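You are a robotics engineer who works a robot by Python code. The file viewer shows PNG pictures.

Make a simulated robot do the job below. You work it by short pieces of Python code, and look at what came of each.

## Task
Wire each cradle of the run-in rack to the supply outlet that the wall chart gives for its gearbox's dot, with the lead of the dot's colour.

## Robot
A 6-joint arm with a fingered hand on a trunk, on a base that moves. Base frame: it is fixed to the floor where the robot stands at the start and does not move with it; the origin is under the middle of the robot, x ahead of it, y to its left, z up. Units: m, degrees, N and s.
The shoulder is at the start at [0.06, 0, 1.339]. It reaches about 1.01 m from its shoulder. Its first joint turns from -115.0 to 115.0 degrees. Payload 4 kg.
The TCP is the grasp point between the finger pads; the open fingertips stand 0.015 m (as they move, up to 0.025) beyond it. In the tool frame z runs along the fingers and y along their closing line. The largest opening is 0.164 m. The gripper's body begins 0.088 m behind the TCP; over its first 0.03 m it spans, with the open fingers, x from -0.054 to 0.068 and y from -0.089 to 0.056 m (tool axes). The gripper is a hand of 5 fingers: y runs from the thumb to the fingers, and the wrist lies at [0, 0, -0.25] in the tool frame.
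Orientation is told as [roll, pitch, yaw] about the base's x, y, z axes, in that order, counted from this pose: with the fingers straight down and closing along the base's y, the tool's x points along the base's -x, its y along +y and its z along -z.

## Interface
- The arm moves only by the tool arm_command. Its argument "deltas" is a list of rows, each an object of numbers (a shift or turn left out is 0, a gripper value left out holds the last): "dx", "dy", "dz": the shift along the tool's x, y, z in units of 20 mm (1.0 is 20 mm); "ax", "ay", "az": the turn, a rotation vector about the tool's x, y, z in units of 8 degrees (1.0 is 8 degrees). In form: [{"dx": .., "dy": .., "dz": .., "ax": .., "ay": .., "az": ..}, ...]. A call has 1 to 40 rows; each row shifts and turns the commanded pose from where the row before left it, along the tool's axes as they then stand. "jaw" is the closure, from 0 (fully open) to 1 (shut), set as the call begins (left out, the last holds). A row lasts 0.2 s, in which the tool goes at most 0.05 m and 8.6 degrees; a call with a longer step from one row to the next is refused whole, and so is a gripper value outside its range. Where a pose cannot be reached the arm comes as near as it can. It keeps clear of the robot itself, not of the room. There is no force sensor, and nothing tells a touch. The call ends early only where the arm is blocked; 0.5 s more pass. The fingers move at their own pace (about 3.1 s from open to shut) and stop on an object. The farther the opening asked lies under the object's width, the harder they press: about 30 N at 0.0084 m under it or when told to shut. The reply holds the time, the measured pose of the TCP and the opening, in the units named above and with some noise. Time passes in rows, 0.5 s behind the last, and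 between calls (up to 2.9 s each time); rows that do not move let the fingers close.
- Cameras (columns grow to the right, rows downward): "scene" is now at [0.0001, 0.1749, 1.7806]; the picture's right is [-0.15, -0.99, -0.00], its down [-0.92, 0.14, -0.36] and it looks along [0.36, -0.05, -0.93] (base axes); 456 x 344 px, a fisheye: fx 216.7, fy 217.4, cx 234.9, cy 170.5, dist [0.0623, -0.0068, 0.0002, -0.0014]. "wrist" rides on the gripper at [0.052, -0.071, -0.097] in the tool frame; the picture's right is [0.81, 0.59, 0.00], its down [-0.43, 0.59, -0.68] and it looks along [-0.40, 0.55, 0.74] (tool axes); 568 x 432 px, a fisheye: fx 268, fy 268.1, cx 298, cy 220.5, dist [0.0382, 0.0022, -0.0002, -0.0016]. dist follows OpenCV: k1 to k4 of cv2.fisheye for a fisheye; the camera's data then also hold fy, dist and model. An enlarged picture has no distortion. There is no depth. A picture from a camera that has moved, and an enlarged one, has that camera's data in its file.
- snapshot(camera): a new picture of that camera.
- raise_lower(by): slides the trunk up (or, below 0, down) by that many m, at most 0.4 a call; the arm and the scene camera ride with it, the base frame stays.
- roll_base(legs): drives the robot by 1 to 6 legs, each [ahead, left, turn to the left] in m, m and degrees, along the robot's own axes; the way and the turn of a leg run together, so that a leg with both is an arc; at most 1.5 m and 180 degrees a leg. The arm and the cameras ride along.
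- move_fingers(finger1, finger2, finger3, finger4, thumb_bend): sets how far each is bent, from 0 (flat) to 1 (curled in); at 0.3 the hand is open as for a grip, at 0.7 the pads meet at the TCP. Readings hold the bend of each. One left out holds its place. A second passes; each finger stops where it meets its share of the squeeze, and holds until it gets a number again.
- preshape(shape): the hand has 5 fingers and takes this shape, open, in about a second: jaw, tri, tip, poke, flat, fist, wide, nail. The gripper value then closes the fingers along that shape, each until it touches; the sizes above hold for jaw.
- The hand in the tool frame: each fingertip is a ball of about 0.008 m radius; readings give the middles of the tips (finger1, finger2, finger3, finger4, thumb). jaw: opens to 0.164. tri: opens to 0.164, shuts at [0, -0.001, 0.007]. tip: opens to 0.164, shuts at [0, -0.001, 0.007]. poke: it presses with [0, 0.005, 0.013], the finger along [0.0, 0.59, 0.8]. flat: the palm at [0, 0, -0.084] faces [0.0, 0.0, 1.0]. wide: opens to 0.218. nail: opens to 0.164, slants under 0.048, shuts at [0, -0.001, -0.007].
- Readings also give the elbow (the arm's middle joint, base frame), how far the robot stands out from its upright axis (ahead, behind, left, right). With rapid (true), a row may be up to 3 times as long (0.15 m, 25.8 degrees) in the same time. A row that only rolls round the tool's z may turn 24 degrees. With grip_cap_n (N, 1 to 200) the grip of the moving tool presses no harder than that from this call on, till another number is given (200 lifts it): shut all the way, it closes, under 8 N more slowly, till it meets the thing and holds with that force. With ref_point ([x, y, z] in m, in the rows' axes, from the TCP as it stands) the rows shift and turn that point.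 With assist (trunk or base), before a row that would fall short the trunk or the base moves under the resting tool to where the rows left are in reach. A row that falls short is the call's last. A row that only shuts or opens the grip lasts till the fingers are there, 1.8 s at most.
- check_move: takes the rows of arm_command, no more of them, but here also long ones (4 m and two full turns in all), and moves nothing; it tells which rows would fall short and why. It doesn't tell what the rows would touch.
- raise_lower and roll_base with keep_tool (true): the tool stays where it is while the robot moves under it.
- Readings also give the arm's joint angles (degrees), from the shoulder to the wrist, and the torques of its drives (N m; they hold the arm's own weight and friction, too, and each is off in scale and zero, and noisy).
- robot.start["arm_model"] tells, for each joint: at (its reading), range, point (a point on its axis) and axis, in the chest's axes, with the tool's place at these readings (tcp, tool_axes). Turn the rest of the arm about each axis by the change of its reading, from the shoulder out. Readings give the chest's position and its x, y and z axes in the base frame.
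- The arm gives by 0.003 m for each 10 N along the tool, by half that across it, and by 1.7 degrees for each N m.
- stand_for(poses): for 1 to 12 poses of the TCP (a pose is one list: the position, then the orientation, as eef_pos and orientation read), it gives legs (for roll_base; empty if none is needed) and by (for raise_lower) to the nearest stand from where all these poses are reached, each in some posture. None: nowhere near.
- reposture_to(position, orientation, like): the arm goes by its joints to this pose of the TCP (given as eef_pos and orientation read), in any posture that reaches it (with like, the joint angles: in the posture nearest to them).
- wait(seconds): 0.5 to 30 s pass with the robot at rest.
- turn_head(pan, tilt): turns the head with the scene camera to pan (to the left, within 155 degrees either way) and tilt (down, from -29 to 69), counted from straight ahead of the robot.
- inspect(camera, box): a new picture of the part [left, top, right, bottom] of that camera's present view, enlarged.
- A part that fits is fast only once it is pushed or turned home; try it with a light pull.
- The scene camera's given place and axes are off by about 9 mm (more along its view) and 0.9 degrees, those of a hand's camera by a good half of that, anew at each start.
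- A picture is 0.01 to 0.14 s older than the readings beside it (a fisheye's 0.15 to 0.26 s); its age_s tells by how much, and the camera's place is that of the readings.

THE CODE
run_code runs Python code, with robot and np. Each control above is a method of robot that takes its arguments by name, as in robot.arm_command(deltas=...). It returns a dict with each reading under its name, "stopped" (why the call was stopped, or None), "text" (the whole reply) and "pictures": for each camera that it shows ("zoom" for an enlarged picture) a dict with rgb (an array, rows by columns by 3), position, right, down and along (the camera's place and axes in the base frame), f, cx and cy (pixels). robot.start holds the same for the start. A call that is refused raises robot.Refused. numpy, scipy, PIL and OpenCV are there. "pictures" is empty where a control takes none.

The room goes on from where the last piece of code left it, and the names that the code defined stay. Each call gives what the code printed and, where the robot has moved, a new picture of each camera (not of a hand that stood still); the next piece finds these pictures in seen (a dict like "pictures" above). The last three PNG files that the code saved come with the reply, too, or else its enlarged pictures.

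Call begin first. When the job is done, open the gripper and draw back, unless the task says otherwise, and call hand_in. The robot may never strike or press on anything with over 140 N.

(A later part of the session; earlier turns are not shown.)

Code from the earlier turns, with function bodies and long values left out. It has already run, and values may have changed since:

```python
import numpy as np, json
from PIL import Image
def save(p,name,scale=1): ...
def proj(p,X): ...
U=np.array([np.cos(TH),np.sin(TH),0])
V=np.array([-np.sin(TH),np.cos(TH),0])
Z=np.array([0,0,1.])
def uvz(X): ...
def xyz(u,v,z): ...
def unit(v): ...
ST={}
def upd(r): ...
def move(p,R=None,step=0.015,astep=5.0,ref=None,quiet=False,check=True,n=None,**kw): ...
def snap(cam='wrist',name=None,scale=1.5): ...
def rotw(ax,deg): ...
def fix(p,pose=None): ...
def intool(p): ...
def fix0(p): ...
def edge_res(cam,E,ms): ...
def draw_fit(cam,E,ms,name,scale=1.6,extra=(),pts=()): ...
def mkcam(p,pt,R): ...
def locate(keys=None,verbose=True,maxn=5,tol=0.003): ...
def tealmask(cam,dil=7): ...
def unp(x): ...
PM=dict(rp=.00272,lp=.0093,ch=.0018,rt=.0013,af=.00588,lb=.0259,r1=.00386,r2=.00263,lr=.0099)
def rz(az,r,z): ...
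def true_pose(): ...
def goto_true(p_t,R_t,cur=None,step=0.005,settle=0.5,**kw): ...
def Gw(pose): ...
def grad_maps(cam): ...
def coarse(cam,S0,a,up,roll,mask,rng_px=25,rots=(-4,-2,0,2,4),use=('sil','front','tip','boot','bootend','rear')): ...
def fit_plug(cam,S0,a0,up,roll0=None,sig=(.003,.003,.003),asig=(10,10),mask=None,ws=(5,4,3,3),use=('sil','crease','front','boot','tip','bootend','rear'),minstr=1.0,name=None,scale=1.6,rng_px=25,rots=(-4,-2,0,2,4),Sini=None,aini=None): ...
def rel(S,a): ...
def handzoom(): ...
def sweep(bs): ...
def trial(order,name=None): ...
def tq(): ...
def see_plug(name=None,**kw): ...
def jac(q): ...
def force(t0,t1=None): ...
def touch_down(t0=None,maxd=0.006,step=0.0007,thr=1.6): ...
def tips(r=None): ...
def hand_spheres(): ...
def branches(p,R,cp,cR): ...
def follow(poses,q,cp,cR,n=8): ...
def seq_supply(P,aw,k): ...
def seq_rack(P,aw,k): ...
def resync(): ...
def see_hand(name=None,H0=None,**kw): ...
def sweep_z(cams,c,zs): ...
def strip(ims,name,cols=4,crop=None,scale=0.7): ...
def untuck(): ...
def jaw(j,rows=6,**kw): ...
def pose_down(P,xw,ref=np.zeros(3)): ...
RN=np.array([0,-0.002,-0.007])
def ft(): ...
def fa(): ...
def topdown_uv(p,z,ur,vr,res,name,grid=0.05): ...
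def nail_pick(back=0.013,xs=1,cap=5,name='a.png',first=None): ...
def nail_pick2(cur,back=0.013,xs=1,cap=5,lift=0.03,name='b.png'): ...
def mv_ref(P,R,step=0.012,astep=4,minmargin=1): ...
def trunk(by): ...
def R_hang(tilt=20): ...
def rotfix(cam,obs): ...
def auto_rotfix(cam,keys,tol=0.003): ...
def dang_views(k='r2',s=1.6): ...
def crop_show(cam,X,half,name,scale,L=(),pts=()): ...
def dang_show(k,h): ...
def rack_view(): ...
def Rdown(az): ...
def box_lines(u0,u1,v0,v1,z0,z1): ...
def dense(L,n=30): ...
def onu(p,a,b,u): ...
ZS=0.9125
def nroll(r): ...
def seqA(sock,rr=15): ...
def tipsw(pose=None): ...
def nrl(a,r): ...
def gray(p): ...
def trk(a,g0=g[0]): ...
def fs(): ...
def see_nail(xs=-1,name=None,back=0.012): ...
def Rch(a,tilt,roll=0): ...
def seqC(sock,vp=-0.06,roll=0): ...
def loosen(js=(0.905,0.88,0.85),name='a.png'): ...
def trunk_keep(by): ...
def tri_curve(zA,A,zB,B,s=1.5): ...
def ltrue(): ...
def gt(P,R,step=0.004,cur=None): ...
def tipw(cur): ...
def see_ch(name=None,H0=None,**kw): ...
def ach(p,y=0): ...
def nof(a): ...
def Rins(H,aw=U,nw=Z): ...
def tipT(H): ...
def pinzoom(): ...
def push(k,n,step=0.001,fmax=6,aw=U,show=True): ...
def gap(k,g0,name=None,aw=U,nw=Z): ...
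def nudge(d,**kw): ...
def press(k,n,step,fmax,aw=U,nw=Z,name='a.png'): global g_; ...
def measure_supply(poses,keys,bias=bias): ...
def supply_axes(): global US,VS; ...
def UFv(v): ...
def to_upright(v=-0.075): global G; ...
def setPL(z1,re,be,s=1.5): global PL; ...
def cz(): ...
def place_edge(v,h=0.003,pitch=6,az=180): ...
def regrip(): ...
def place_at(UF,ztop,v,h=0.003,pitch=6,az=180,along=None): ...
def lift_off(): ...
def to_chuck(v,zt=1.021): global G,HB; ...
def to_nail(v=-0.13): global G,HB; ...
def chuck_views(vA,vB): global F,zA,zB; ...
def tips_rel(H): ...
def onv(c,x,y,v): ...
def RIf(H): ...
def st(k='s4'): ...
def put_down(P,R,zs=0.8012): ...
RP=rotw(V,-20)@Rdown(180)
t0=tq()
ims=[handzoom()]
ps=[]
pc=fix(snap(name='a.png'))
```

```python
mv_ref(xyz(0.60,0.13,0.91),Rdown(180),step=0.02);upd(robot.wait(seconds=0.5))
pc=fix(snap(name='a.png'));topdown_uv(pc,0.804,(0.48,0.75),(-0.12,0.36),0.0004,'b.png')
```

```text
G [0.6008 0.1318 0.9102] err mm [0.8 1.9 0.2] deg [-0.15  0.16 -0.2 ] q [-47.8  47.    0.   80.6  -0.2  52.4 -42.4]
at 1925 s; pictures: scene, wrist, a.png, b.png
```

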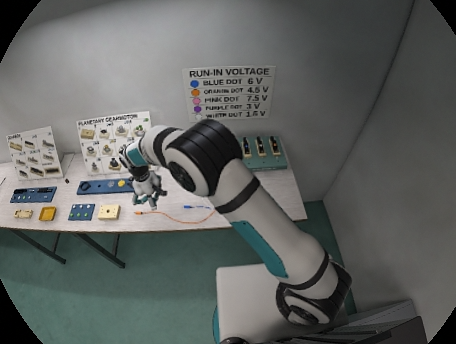

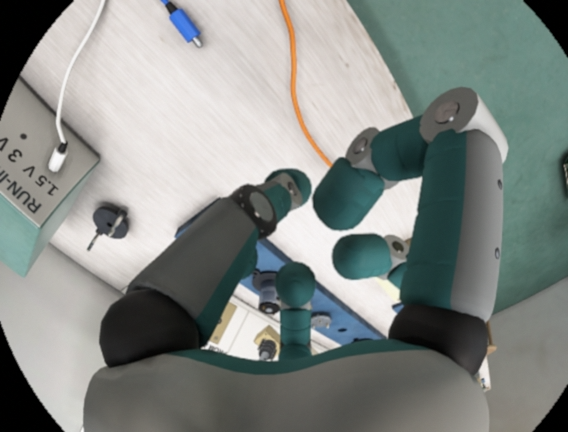

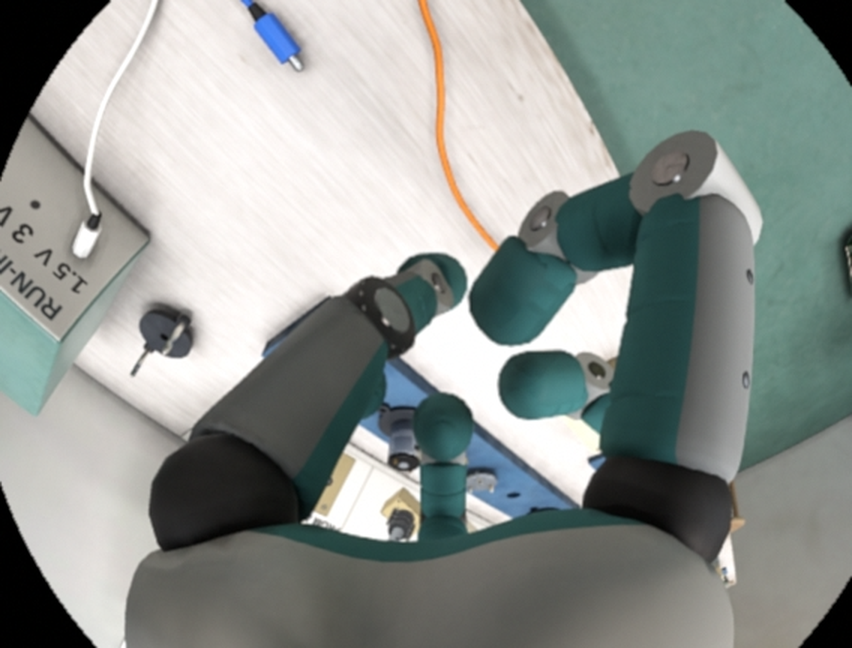

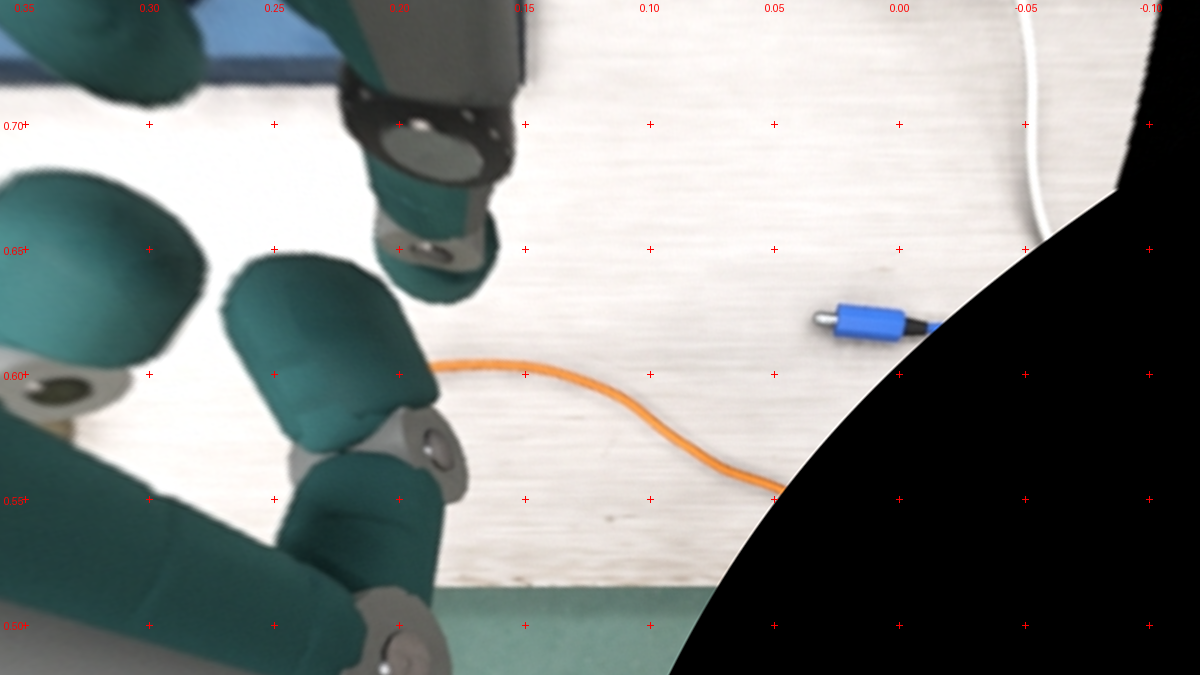

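```python
def poke_at(P,R,zc=0.816):
    global t0
    P=P.copy();P[2]=0.84;mv_ref(P,R,step=0.012)
    P[2]=zc;cur=gt(P,R,step=0.008,cur=true_pose())
    t0=tq();d=0
    while d<0.012:
        nudge(-0.001*Z);d+=0.001;F=force(t0);zz=Gw(true_pose())[2]
        if F[2]>1.8 and (tq()-t0)[1]>1.0 and zz<0.8145: break
    print('poke',uvz(Gw(true_pose())),F.round(1),d)
poke_at(xyz(0.5625,0.07,0.8),Rdown(180))
ps=[]
for i in range(3):
    move(ST['cp_']+0.027*U+0.024*V+0.0003*Z,step=0.006,quiet=True);print(uvz(Gw(true_pose())),force(t0).round(1),fa()[4]);ps.append(snap())
strip(ps,'a.png',cols=3,scale=1)
move(ST['cp_']+0.02*Z,step=0.006,quiet=True)
mv_ref(xyz(0.62,-0.10,0.92),Rdown(180),step=0.02);upd(robot.wait(seconds=0.5))
pc=fix(snap());topdown_uv(pc,0.804,(0.52,0.80),(-0.32,0.0),0.0003,'b.png')
```

```text
G [0.5636 0.0708 0.8425] err mm [1.1 0.8 2.5] deg [-0.06  0.13 -0.2 ] q [-46.4  45.2   0.   96.8  -0.1  37.9 -43.8]
ring [563.3  69.8 815.3] want [562.5  70.  816. ]
poke [0.5619 0.0695 0.8109] [ 0.4 -1.5  3.3] 0.006
[0.589  0.0937 0.8106] [-1.8 -1.4  2.1] [1, 0, 7]
[0.6158 0.1165 0.8106] [-2.  -1.8  1. ] [0, -1, 6]
[0.6422 0.1408 0.8122] [-1.2 -0.9 -2.7] [-1, -1, 7]
G [ 0.6203 -0.1003  0.9215] err mm [ 0.3 -0.4  1.5] deg [ 0.12 -0.26 -0.2 ] q [-27.8  29.5   0.  110.    0.1  40.3 -62.4]
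at 1942 s; pictures: scene, wrist, a.png, b.png
```

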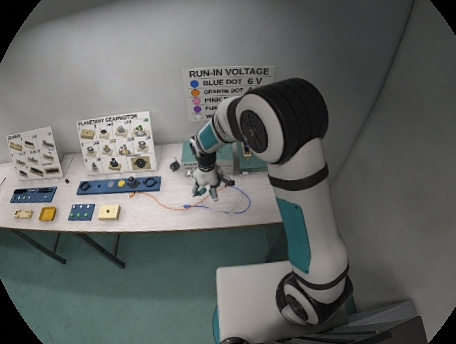

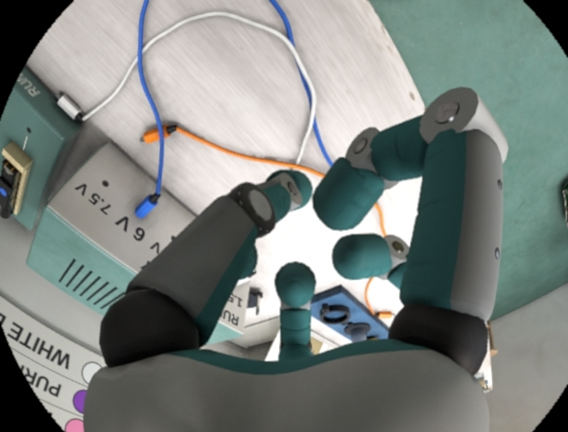

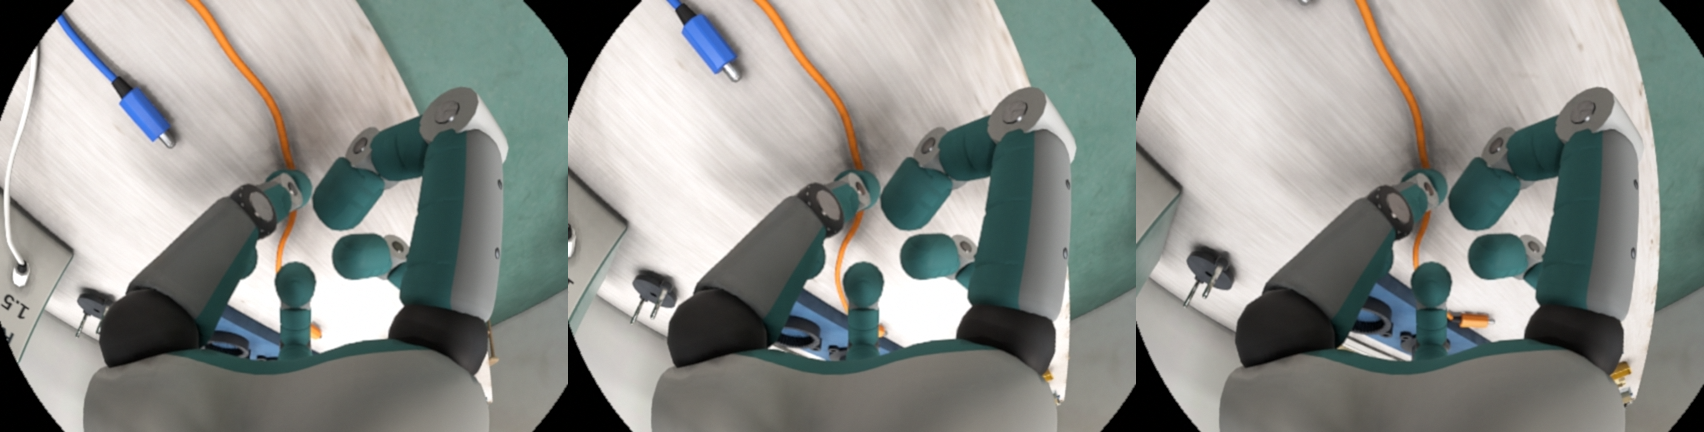

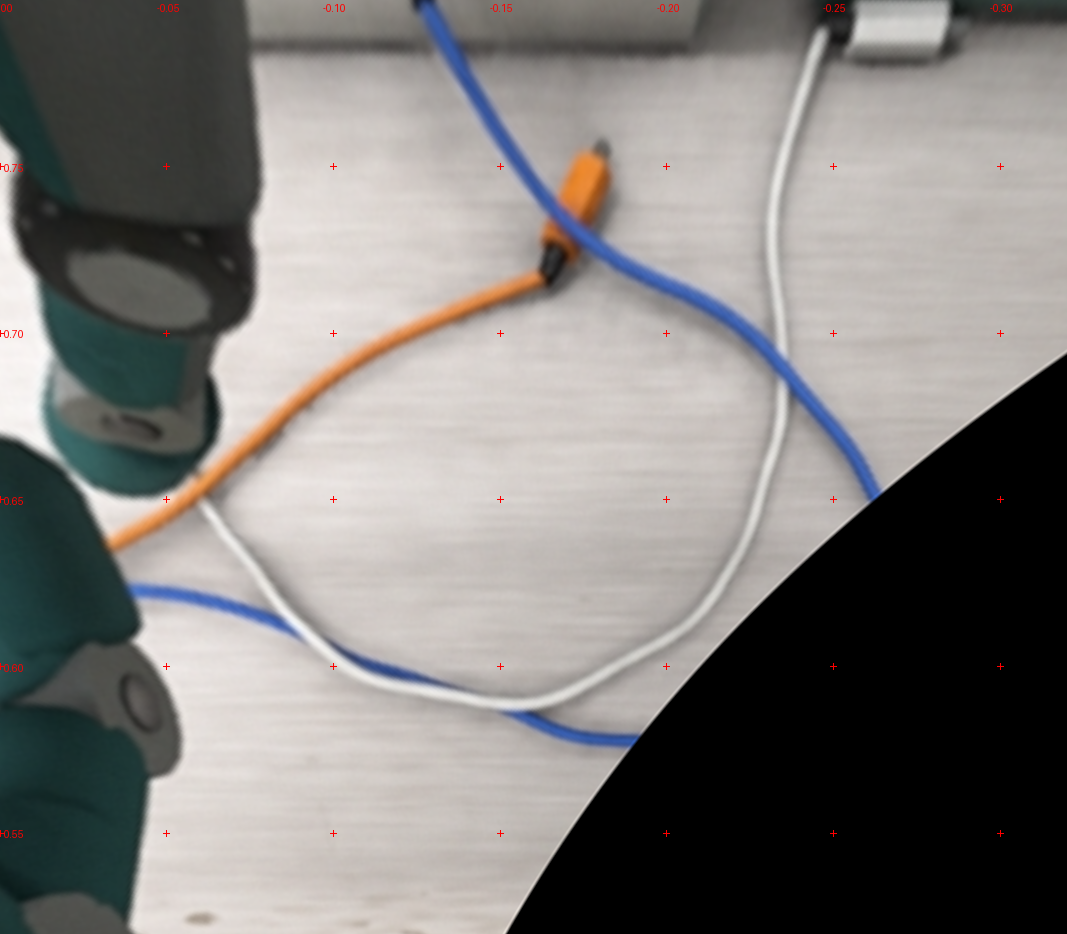

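```python
zs=robot.inspect(camera='scene',box=[70,160,200,240])['pictures']['zoom'];save(zs,'c.png',1.5)
poke_at(xyz(0.7085,-0.1405,0.8),RP)
ps=[]
for i in range(3):
    move(ST['cp_']-0.027*U-0.002*V+0.0003*Z,step=0.006,quiet=True);print(uvz(Gw(true_pose())),force(t0).round(1),fa()[4]);ps.append(snap())
strip(ps,'a.png',cols=3,scale=1)
move(ST['cp_']+0.02*Z,step=0.006,quiet=True)
mv_ref(xyz(0.62,-0.10,0.92),Rdown(180),step=0.02);upd(robot.wait(seconds=0.5))
pc=fix(snap());topdown_uv(pc,0.804,(0.52,0.80),(-0.32,0.0),0.0003,'b.png')
```

```text
G [ 0.7097 -0.1412  0.8418] err mm [ 1.1 -0.6  1.8] deg [-0.33 -0.09 -0.2 ] q [-23.6  39.8   0.  111.6 -38.9  12.8 -29.8]
ring [ 707.2 -141.9  816.6] want [ 708.5 -140.5  816. ]
poke [ 0.7082 -0.1405  0.8111] [-0.5  0.2  3.2] 0.006
[ 0.6816 -0.1418  0.8116] [1.  0.5 4.1] [1, -1, 7]
[ 0.6547 -0.1447  0.8123] [0.8 1.1 5. ] [1, 0, 7]
[ 0.6262 -0.1465  0.8115] [0.6 2.3 6.4] [0, 0, 6]
G [ 0.6197 -0.1008  0.9217] err mm [-0.3 -0.8  1.7] deg [-0.07 -0.19 -0.2 ] q [-27.8  29.4   0.  110.2  -0.1  40.2 -62.2]
at 1957 s; pictures: scene, wrist, c.png, a.png, b.png
```

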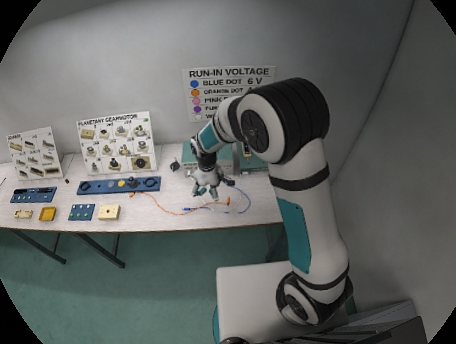

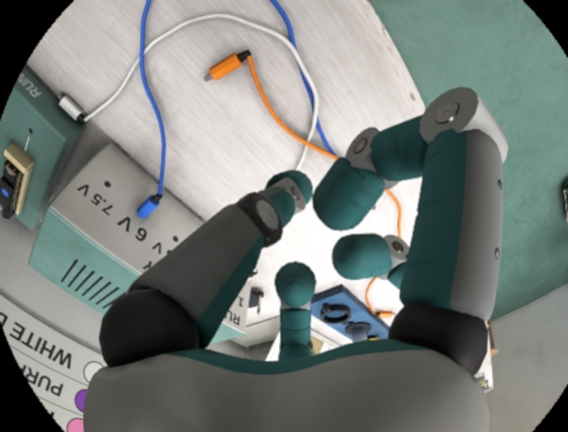

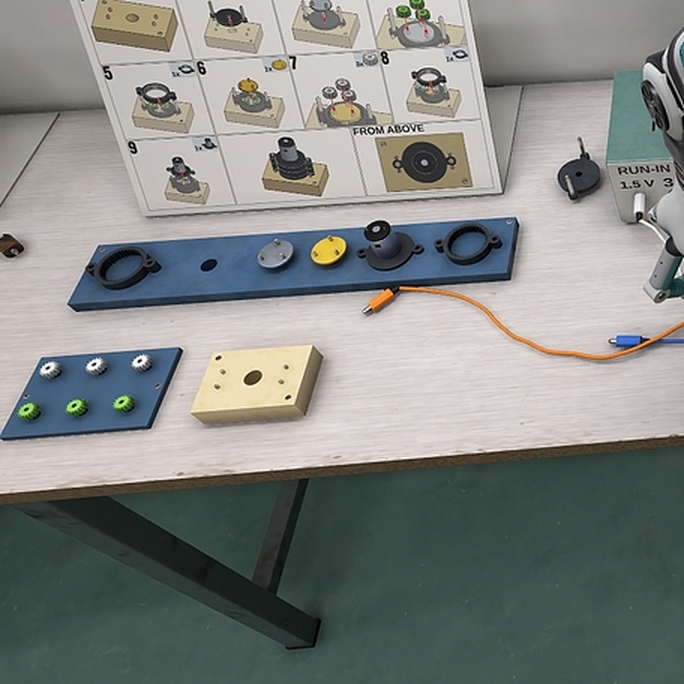

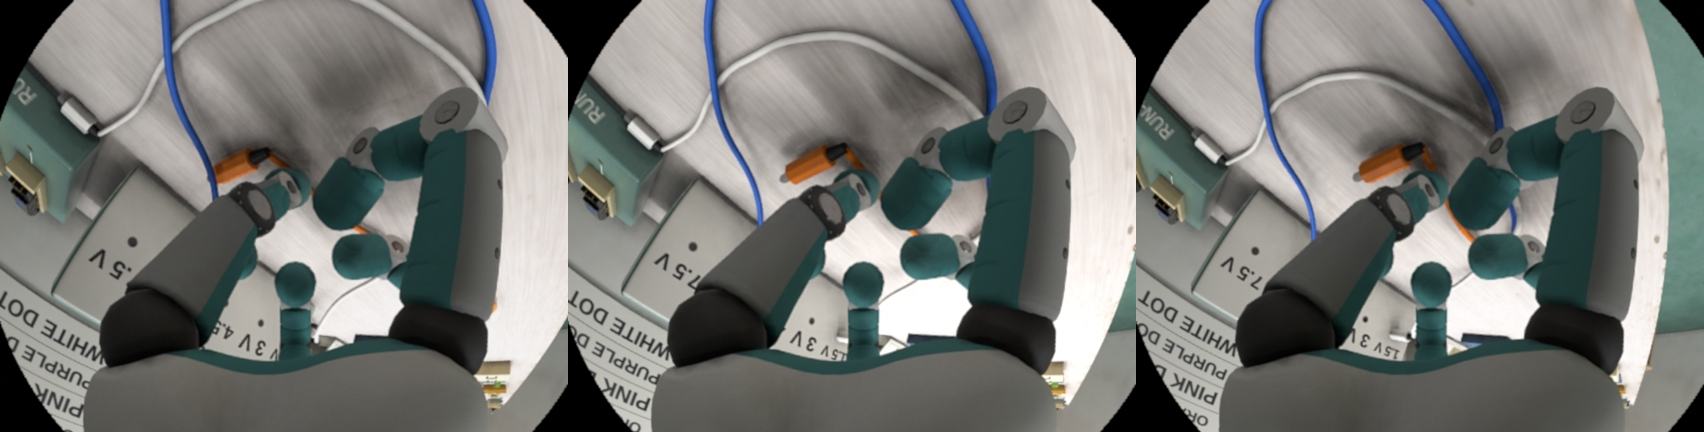

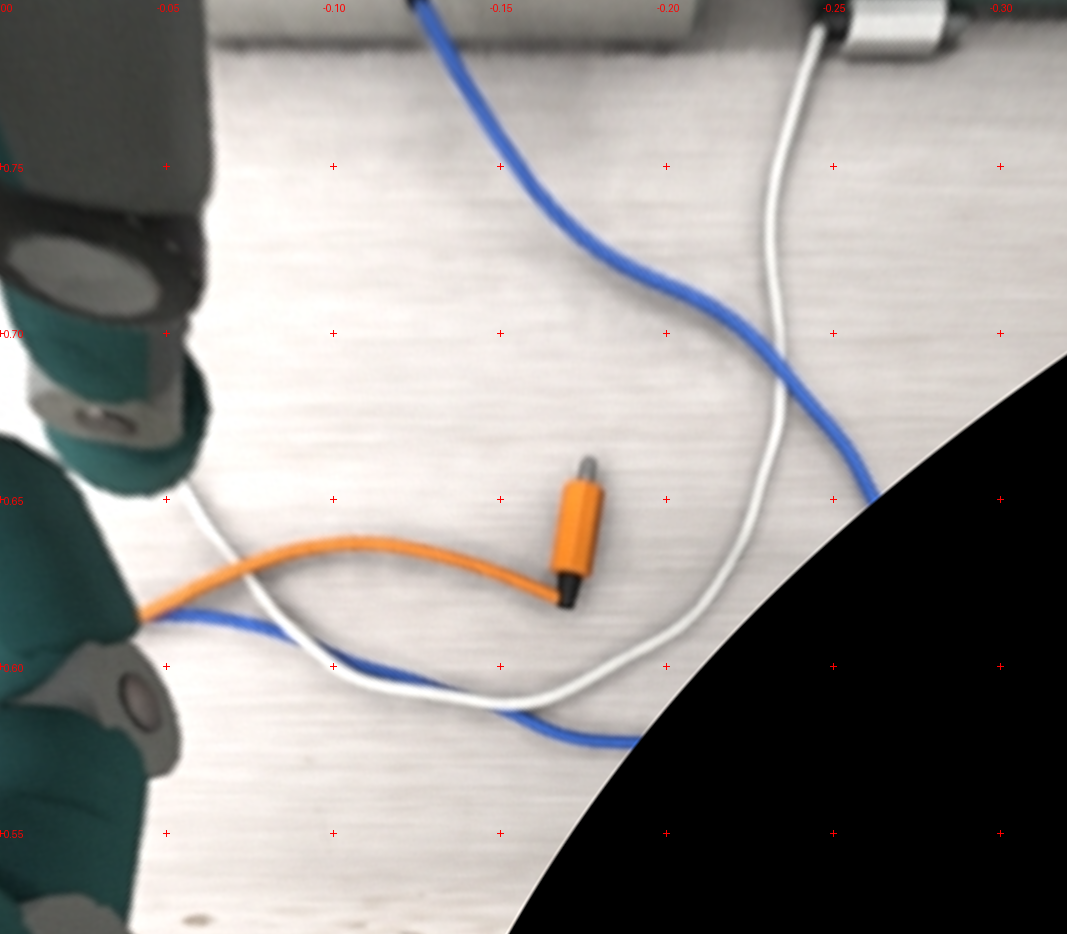

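```python
upd(robot.preshape(shape='nail'));jaw(0.85,14,grip_cap_n=200);G=RN.copy();HB=[240,140,360,260]
ZP=0.807;PL=dict(S=xyz(0.655,-0.175,0.807),a=unit(0.987*U-0.16*V),roll=None)
cur=nail_pick(back=0.012,xs=-1)
```

```text
G [ 0.6427 -0.1737  0.842 ] err mm [-0.4 -0.6 -0. ] deg [-0.05 -0.09  0.11] q [-19.4  40.2   0.  109.8  -0.1  29.7 -61.8]
plug [ 0.6522 -0.1758  0.807 ] [ 0.9867 -0.1628  0.0033] score 56.4 85 [-2.79  0.33  1.38] [0.2 0.2]
at 1967 s; pictures: scene, wrist, a.png
```

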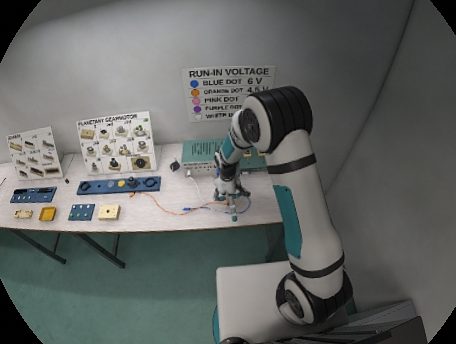

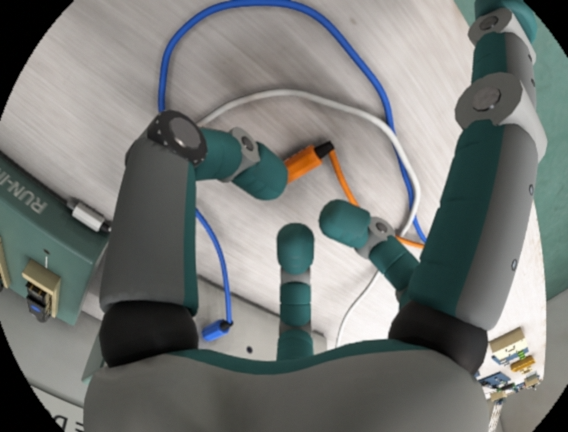

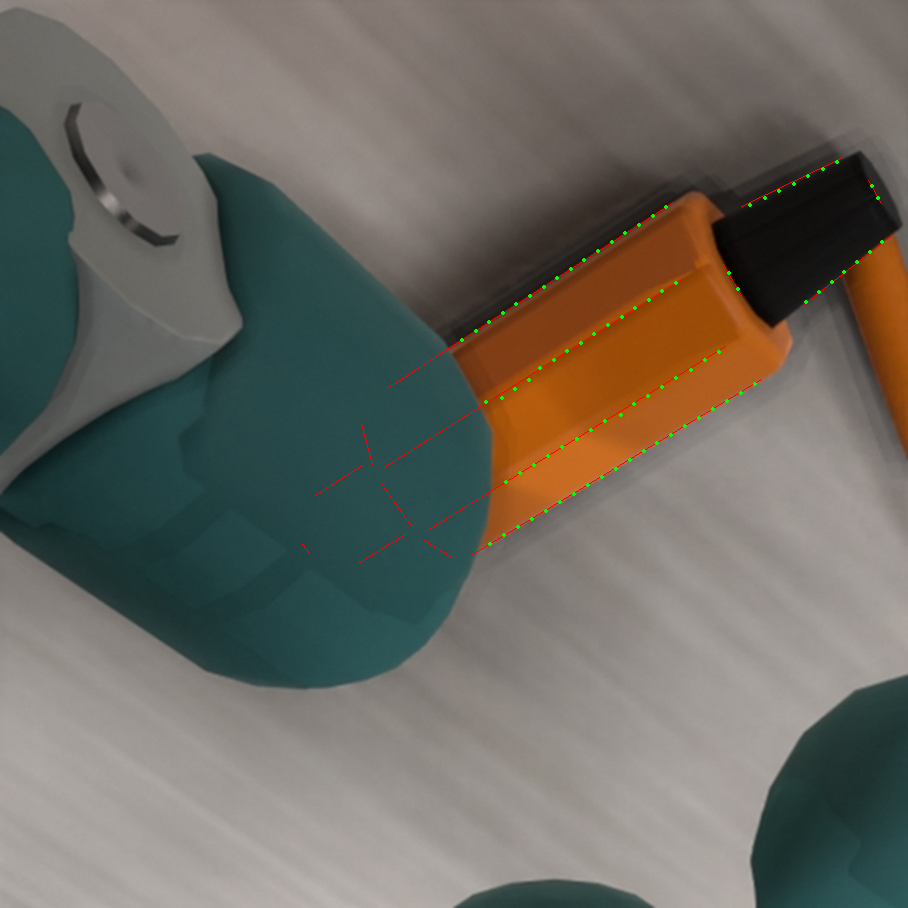

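```python
nail_pick2(cur,back=0.011,xs=-1,lift=0.03)
```

```text
plug [ 0.6515 -0.1757  0.807 ] [ 0.9882 -0.1523 -0.0186] score 44.2 96 [-0.93  0.39  0.22] [-1.1 -0.6]
G [ 0.6428 -0.1734  0.8102] err mm [ 1.8 -0.9  1.7] deg [ 0.19 -0.24 -0.57] q [-19.2  44.5   0.  108.6   0.8  26.6 -62.8]
1.0 cmd z 0.8075 [ 0.6415 -0.174   0.8103] [-0.3 -0.3  0.9] [ 0.37  0.03 -0.09]
2.0 cmd z 0.8065 [ 0.6408 -0.1738  0.8092] [-0.1 -0.4  0.5] [ 0.12  0.07 -0.05]
3.0 cmd z 0.8055 [ 0.6408 -0.1748  0.8085] [-0.3 -0.1  2.9] [ 1.51  0.04 -0.05]
0.0125 [[7.5, 8.6, -8.3], [-7.5, 10.5, -7.9], [0.2, -14.7, -7.3]] [ 0.3 -1.1  6.3]
G [ 0.6417 -0.1746  0.838 ] err mm [ 0.6 -2.2  2.5] deg [ 0.06 -0.06  0.03] q [-19.3  40.8   0.  109.7   0.5  29.3 -62.8]
0.0124 [[5.4, 8.3, -9.7], [-7.1, 10.7, -8.7], [0.1, -14.5, -7.3]]
at 1976 s; pictures: scene, wrist, b.png
```

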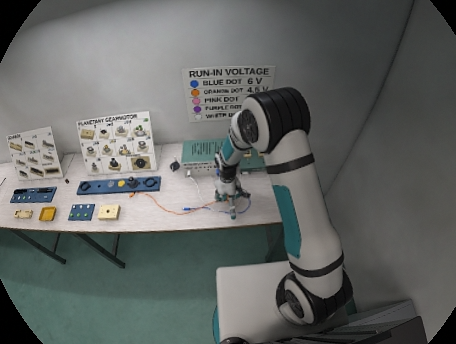

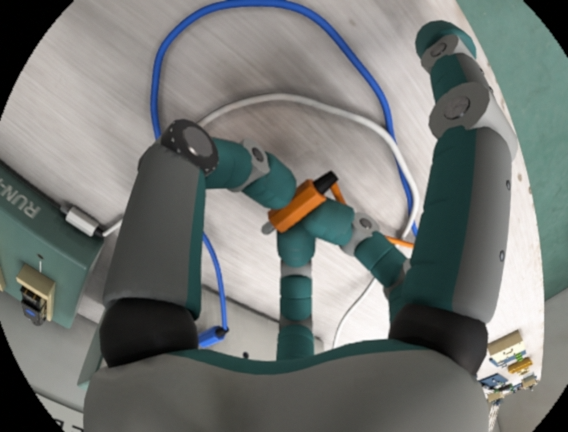

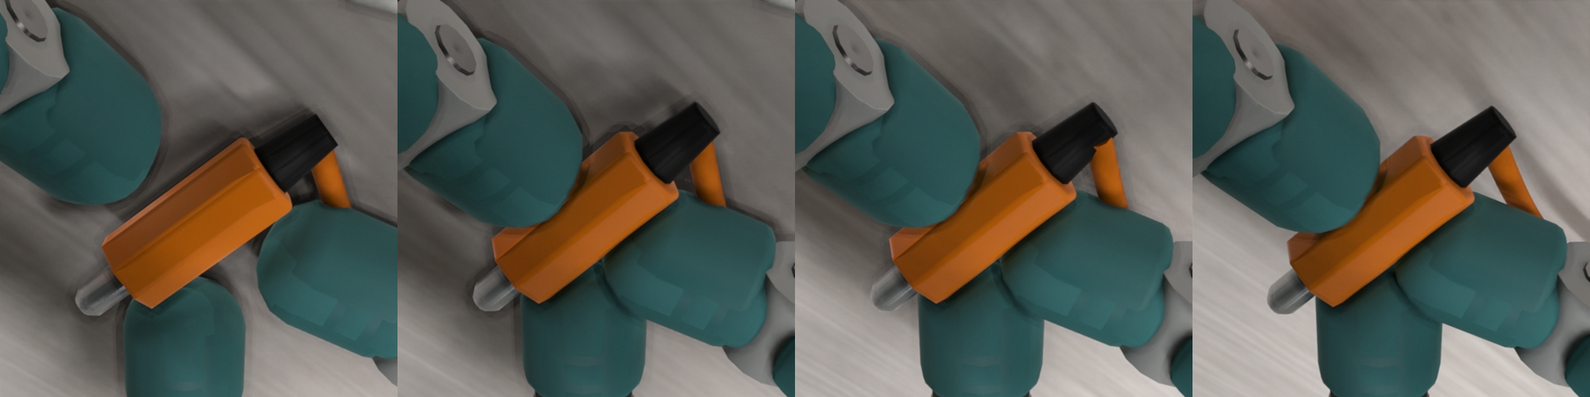

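```python
upd(robot.wait(seconds=1.5))
z2=intool(handzoom());a0=unit(np.array([-1,0.2,0.]))
Hn=fit_plug(z2,RN+0.012*a0,a0,np.array([0,0,-1.]),None,name='a.png',sig=(.003,.002,.002),asig=(8,8),rng_px=40,rots=(-9,-6,-3,0,3,6,9))
print((Hn['S']*1000).round(1),Hn['a'].round(3),Hn['score'],Hn['n'],ft())
```

```text
[-9.7 -1.1 -8.9] [-0.983  0.182  0.014] 38.3 80 [[5.4, 8.3, -9.7], [-7.1, 10.7, -8.7], [0.1, -14.5, -7.3]]
at 1978 s; pictures: scene, wrist, a.png
```

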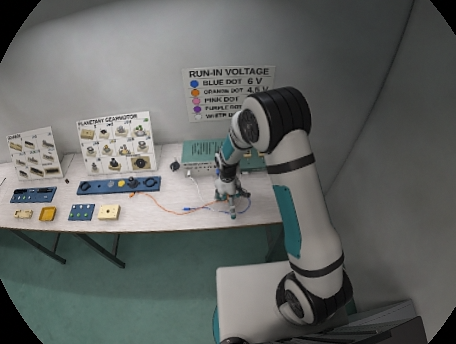

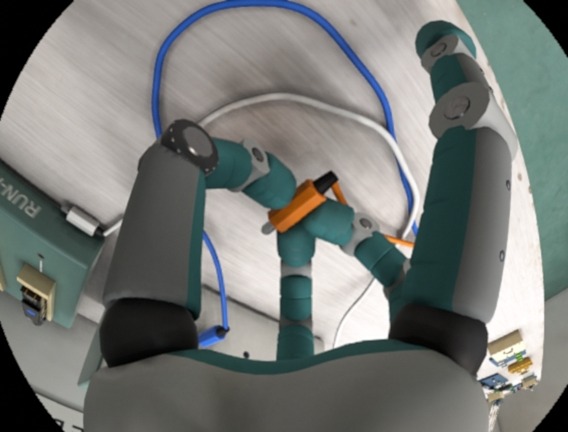

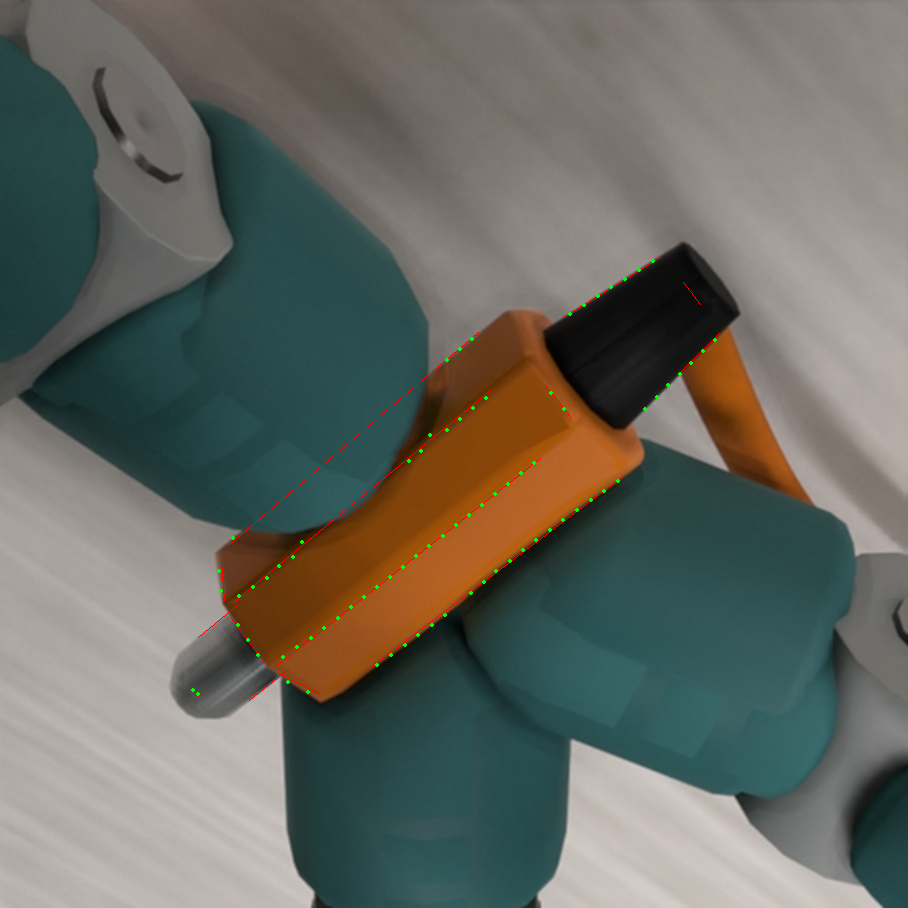

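```python
mv_ref(xyz(0.66,-0.15,0.93),Rdown(175),step=0.012)
mv_ref(xyz(0.74,-0.10,0.955),Rdown(170),step=0.012)
mv_ref(xyz(0.80,-0.075,0.945),Rdown(170),step=0.008);upd(robot.wait(seconds=0.8))
p=snap(name='a.png');s=robot.inspect(camera='scene',box=[110,130,280,250])['pictures']['zoom'];save(s,'b.png',1.6)
```

```text
G [ 0.6576 -0.1495  0.9309] err mm [-2.4  0.5  0.9] deg [-0.14  0.17 -0.5 ] q [-21.4  31.9   0.  106.5  -0.1  41.6 -63.5]
G [ 0.7382 -0.1021  0.957 ] err mm [-1.8 -2.1  2. ] deg [ 0.   0.  -0.4] q [-22.8  41.3   0.   85.7   0.   53.  -57.3]
G [ 0.8003 -0.0774  0.9473] err mm [ 0.3 -2.3  2.3] deg [ 0.04 -0.14 -0.3 ] q [-22.7  52.5   0.   67.1   0.   60.3 -57.4]
at 1985 s; pictures: scene, wrist, a.png, b.png
```

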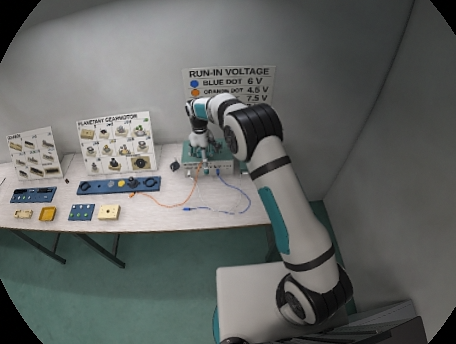

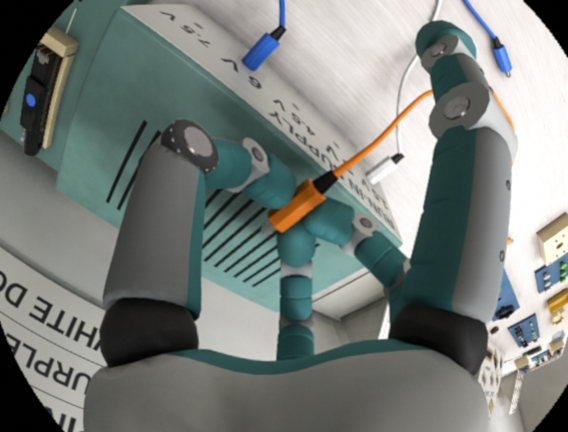

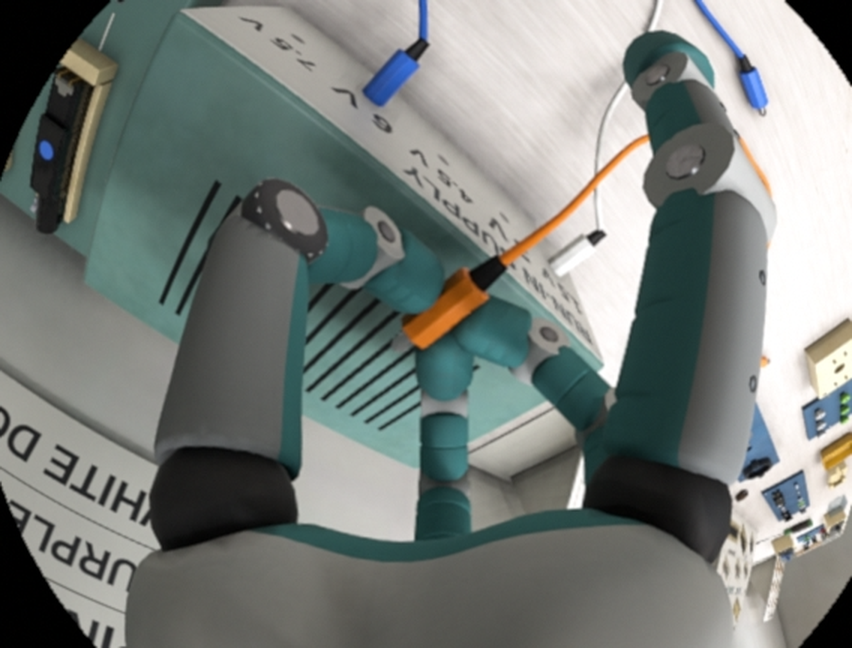

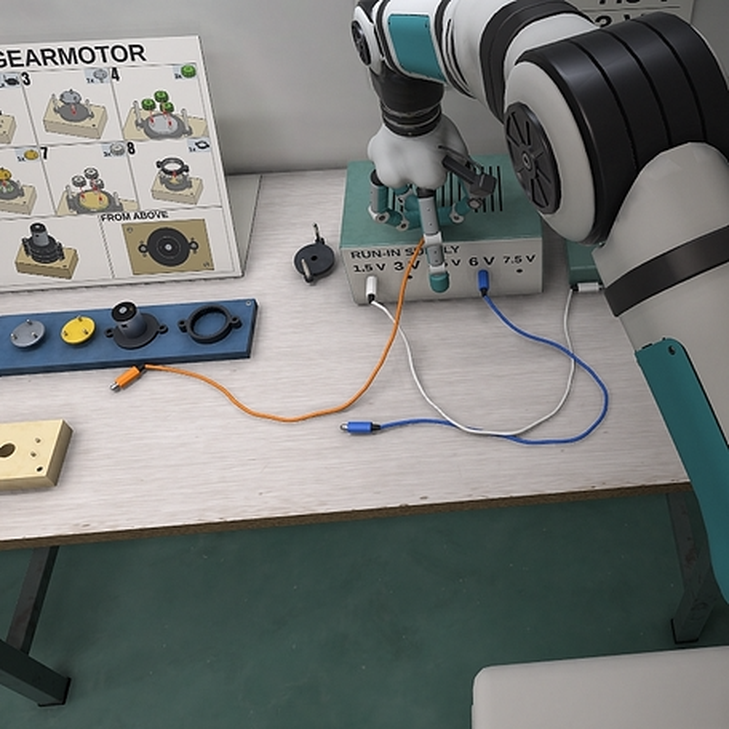

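```python
G=RN+np.array([0.025,-0.005,0]);Pb=ST['cp_']+ST['cR_']@G
ims=[];zz=[]
for az in (170,140,195,170):
    mv_ref(Pb,Rdown(az),step=0.008,astep=6);upd(robot.wait(seconds=0.5));z_=fix(robot.inspect(camera='wrist',box=[280,80,440,240])['pictures']['zoom']);ims.append(z_)
G=RN.copy()
strip(ims,'a.png')
```

```text
G [ 0.7748 -0.0779  0.9469] err mm [ 0.4 -2.4  2. ] deg [ 0.04 -0.14 -0.4 ] q [-22.7  52.5   0.   67.1   0.   60.2 -57.4]
G [ 0.7739 -0.0769  0.9493] err mm [-0.6 -1.4  4.3] deg [-0.09 -0.05 -0.2 ] q [-21.8  51.    0.   69.6   0.   59.1 -28.5]
G [ 0.7726 -0.0771  0.9489] err mm [-1.8 -1.7  4. ] deg [-0.12 -0.19 -0.3 ] q [-23.8  52.4   0.   67.   -0.1  60.2 -81.3]
G [ 0.7741 -0.0768  0.9471] err mm [-0.4 -1.4  2.1] deg [ 0.05  0.09 -0.4 ] q [-22.7  52.4   0.   67.3   0.2  60.2 -57.3]
at 1993 s; pictures: scene, wrist, a.png
```

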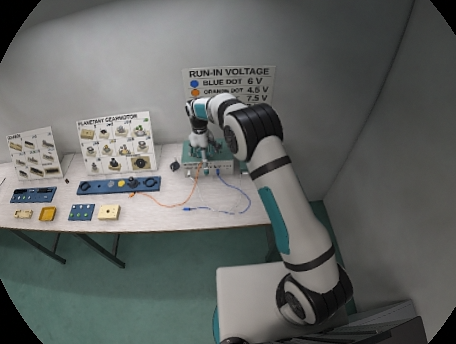

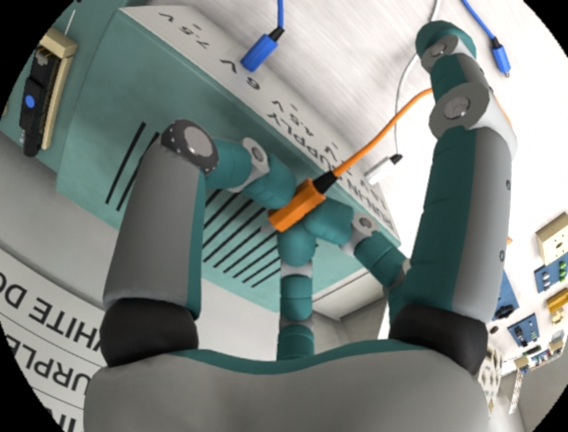

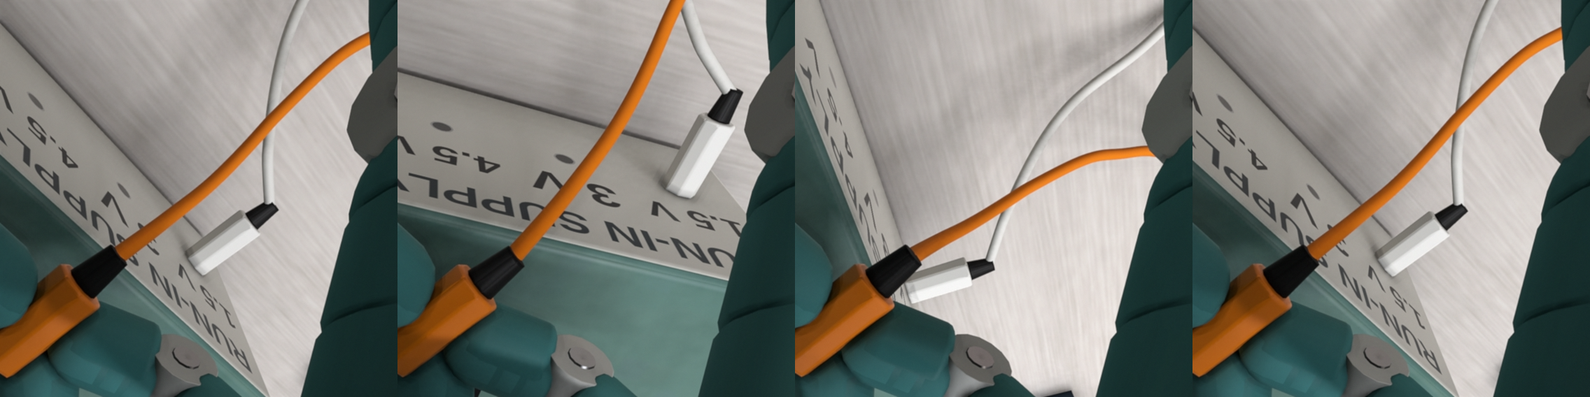

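```python
print(ims[1]['rgb'].shape)
cord=tri_curve(ims[1],[(520-397,246),(545-397,215),(575-397,183),(610-397,140),(640-397,90),(665-397,40)],ims[2],[(915-795,250),(950-795,232),(990-795,212),(1030-795,185),(1070-795,164),(1100-795,155),(1150-795,152)],s=0.7)
```

```text
(568, 568, 3)
(123, 246) [120. 250.] [772.8 -76.4 946.7] 0.73
(148, 215) [126. 247.] [771.9 -68.9 933.3] 0.01
(178, 183) [138. 241.] [769.4 -59.8 918.1] 0.01
(213, 140) [157. 231.] [764.  -48.3 898.1] 0.0
(243, 90) [185. 217.] [754.1 -40.  882. ] 0.02
(268, 40) [211. 201.] [743.5 -33.1 866.1] 0.04
at 1993 s; pictures: none, as the robot has not moved
```

```python
mv_ref(xyz(0.74,-0.10,0.93),Rdown(170),step=0.012)
mv_ref(xyz(0.73,-0.22,0.92),Rdown(170),step=0.010)
upd(robot.wait(seconds=0.5))
s=robot.inspect(camera='scene',box=[110,130,280,250])['pictures']['zoom'];save(s,'c.png',1.3)
mv_ref(xyz(0.74,-0.13,0.945),Rdown(170),step=0.012)
mv_ref(xyz(0.80,-0.085,0.94),Rdown(170),step=0.008);upd(robot.wait(seconds=0.8))
def hangview(name='a.png',off=np.array([0.025,-0.005,0])):
    pc=fix(snap());z_=mkcam(robot.inspect(camera='wrist',box=[250,30,440,220])['pictures']['zoom'],*pc['tool'])
    B=pc['tool'][0]+pc['tool'][1]@(RN+off);im=Image.fromarray(np.asarray(z_['rgb']).astype(np.uint8)).resize((852,852),Image.LANCZOS)
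    from PIL import ImageDraw
    d=ImageDraw.Draw(im)
    for dz in np.arange(0,B[2]-0.80,0.01):
        c=(np.array(proj(z_,B-dz*Z))+.5)*1.5;d.ellipse([c[0]-2,c[1]-2,c[0]+2,c[1]+2],fill=(255,0,0))
    im.save(name);return z_
zA=hangview('a.png')
s=robot.inspect(camera='scene',box=[110,130,280,250])['pictures']['zoom'];save(s,'b.png',1.6)
```

```text
G [ 0.7382 -0.1011  0.9329] err mm [-1.8 -1.1  2.9] deg [ 0.12 -0.19 -0.3 ] q [-22.7  43.5   0.   85.8   0.2  50.5 -57.5]
G [ 0.7281 -0.219   0.922 ] err mm [-1.8  1.   2. ] deg [ 0.17 -0.1  -0.3 ] q [-12.   38.7   0.   96.4   0.2  44.8 -68.3]
G [ 0.7384 -0.1304  0.9465] err mm [-1.6 -0.4  1.5] deg [ 0.09 -0.05 -0.2 ] q [-20.2  40.9   0.   88.2   0.1  50.9 -60. ]
G [ 0.7993 -0.0849  0.9424] err mm [-0.7  0.1  2.4] deg [-0.1  -0.17 -0.2 ] q [-22.1  52.1   0.   68.6  -0.2  58.9 -57.9]
at 2004 s; pictures: scene, wrist, c.png, a.png, b.png
```

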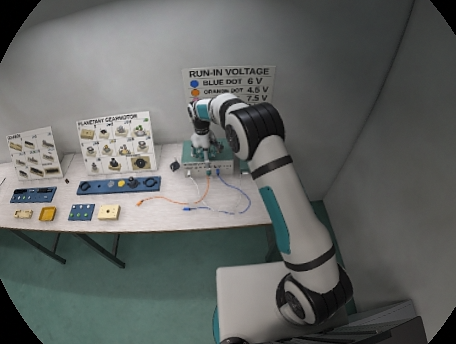

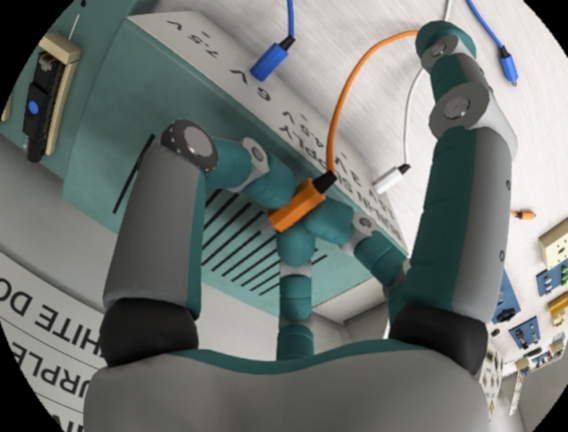

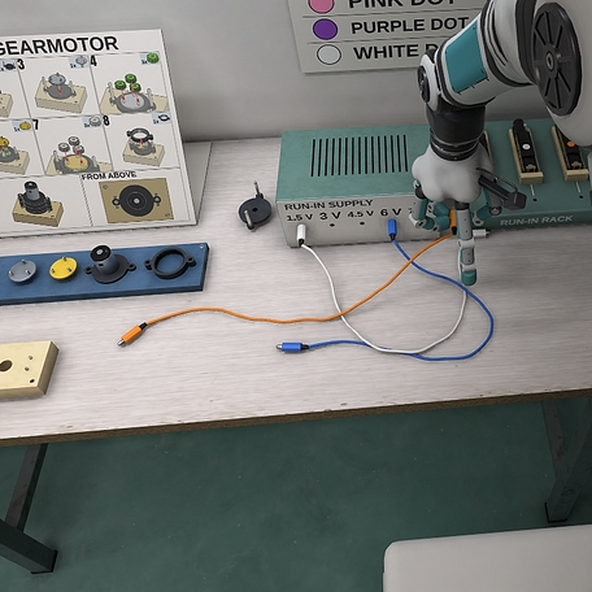

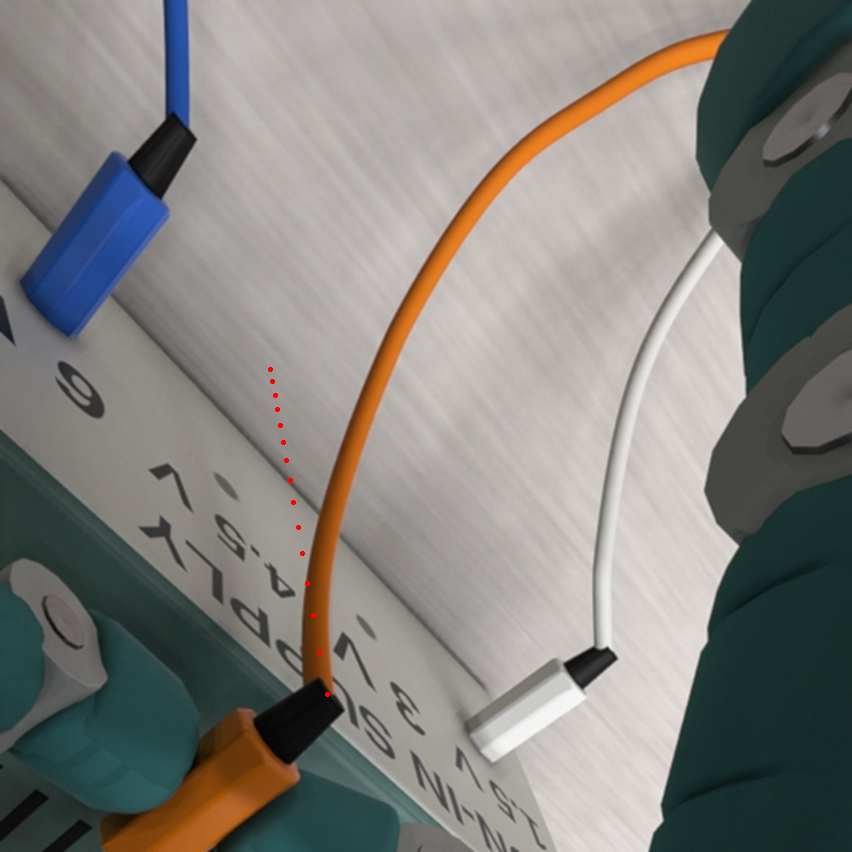

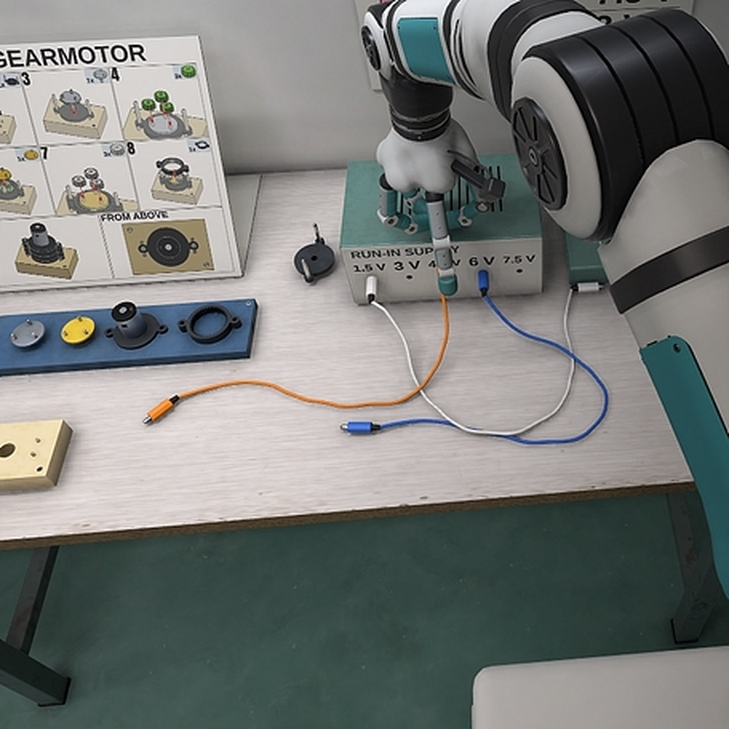

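```python
z2=intool(handzoom())
Hn=fit_plug(z2,Hn['S']+np.array([-0.001,0.001,-0.0015]),Hn['a'],np.array([0,0,-1.]),None,name='b.png',sig=(.002,.002,.002),asig=(5,5),rng_px=30,rots=(-6,-3,0,3,6))
print((Hn['S']*1000).round(1),Hn['a'].round(3),Hn['score'],Hn['n'],ft())
def place2(Hn,v,UF,ztop,h=0.002,pitch=6):
    global t0
    az=180-np.degrees(np.arctan2(Hn['a'][1],-Hn['a'][0]))
    Rp=rotw(V,-pitch)@Rdown(az);rear=Hn['S']-PM['lb']*Hn['a'];off=Rp@(RN-rear);off[2]=0
    Pg=xyz(UF-h,v,ztop+0.024)+off
    mv_ref(Pg,Rp,step=0.008);upd(robot.wait(seconds=0.5));t0=tq()
    Pg[2]=ztop+0.0135;goto_true(Pg-Rp@RN,Rp,step=0.004,quiet=True);print(uvz(Gw(true_pose())),force(t0).round(1))
    Pg[2]=ztop+0.0090;goto_true(Pg-Rp@RN,Rp,step=0.002,quiet=True);print(uvz(Gw(true_pose())),force(t0).round(1),fa())
place2(Hn,-0.085,UFv(-0.085),ZS,h=0.002)
loosen(js=(0.915,0.90,0.888))
```

```text
[-9.9 -1.6 -8.9] [-0.986  0.166 -0.011] 34.0 76 [[6.6, 8.3, -8.8], [-6.9, 10.0, -8.6], [-0.3, -15.2, -7.6]]
G [ 0.7995 -0.0832  0.9384] err mm [-1.   0.5  1.9] deg [ 0.13 -0.17 -0.47] q [-23.   48.9   0.   75.4  -2.9  49.9 -55.7]
[ 0.8003 -0.0849  0.9265] [-0.1 -0.1  0.4]
[ 0.8011 -0.0836  0.9228] [-0.1 -0.2  1.4] [[91, -29, 5], [7, 8, -9], [-7, 10, -9], [-92, -29, 4], [0, -15, -8]]
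0.017
at 2015 s; pictures: scene, wrist, b.png, a.png
```

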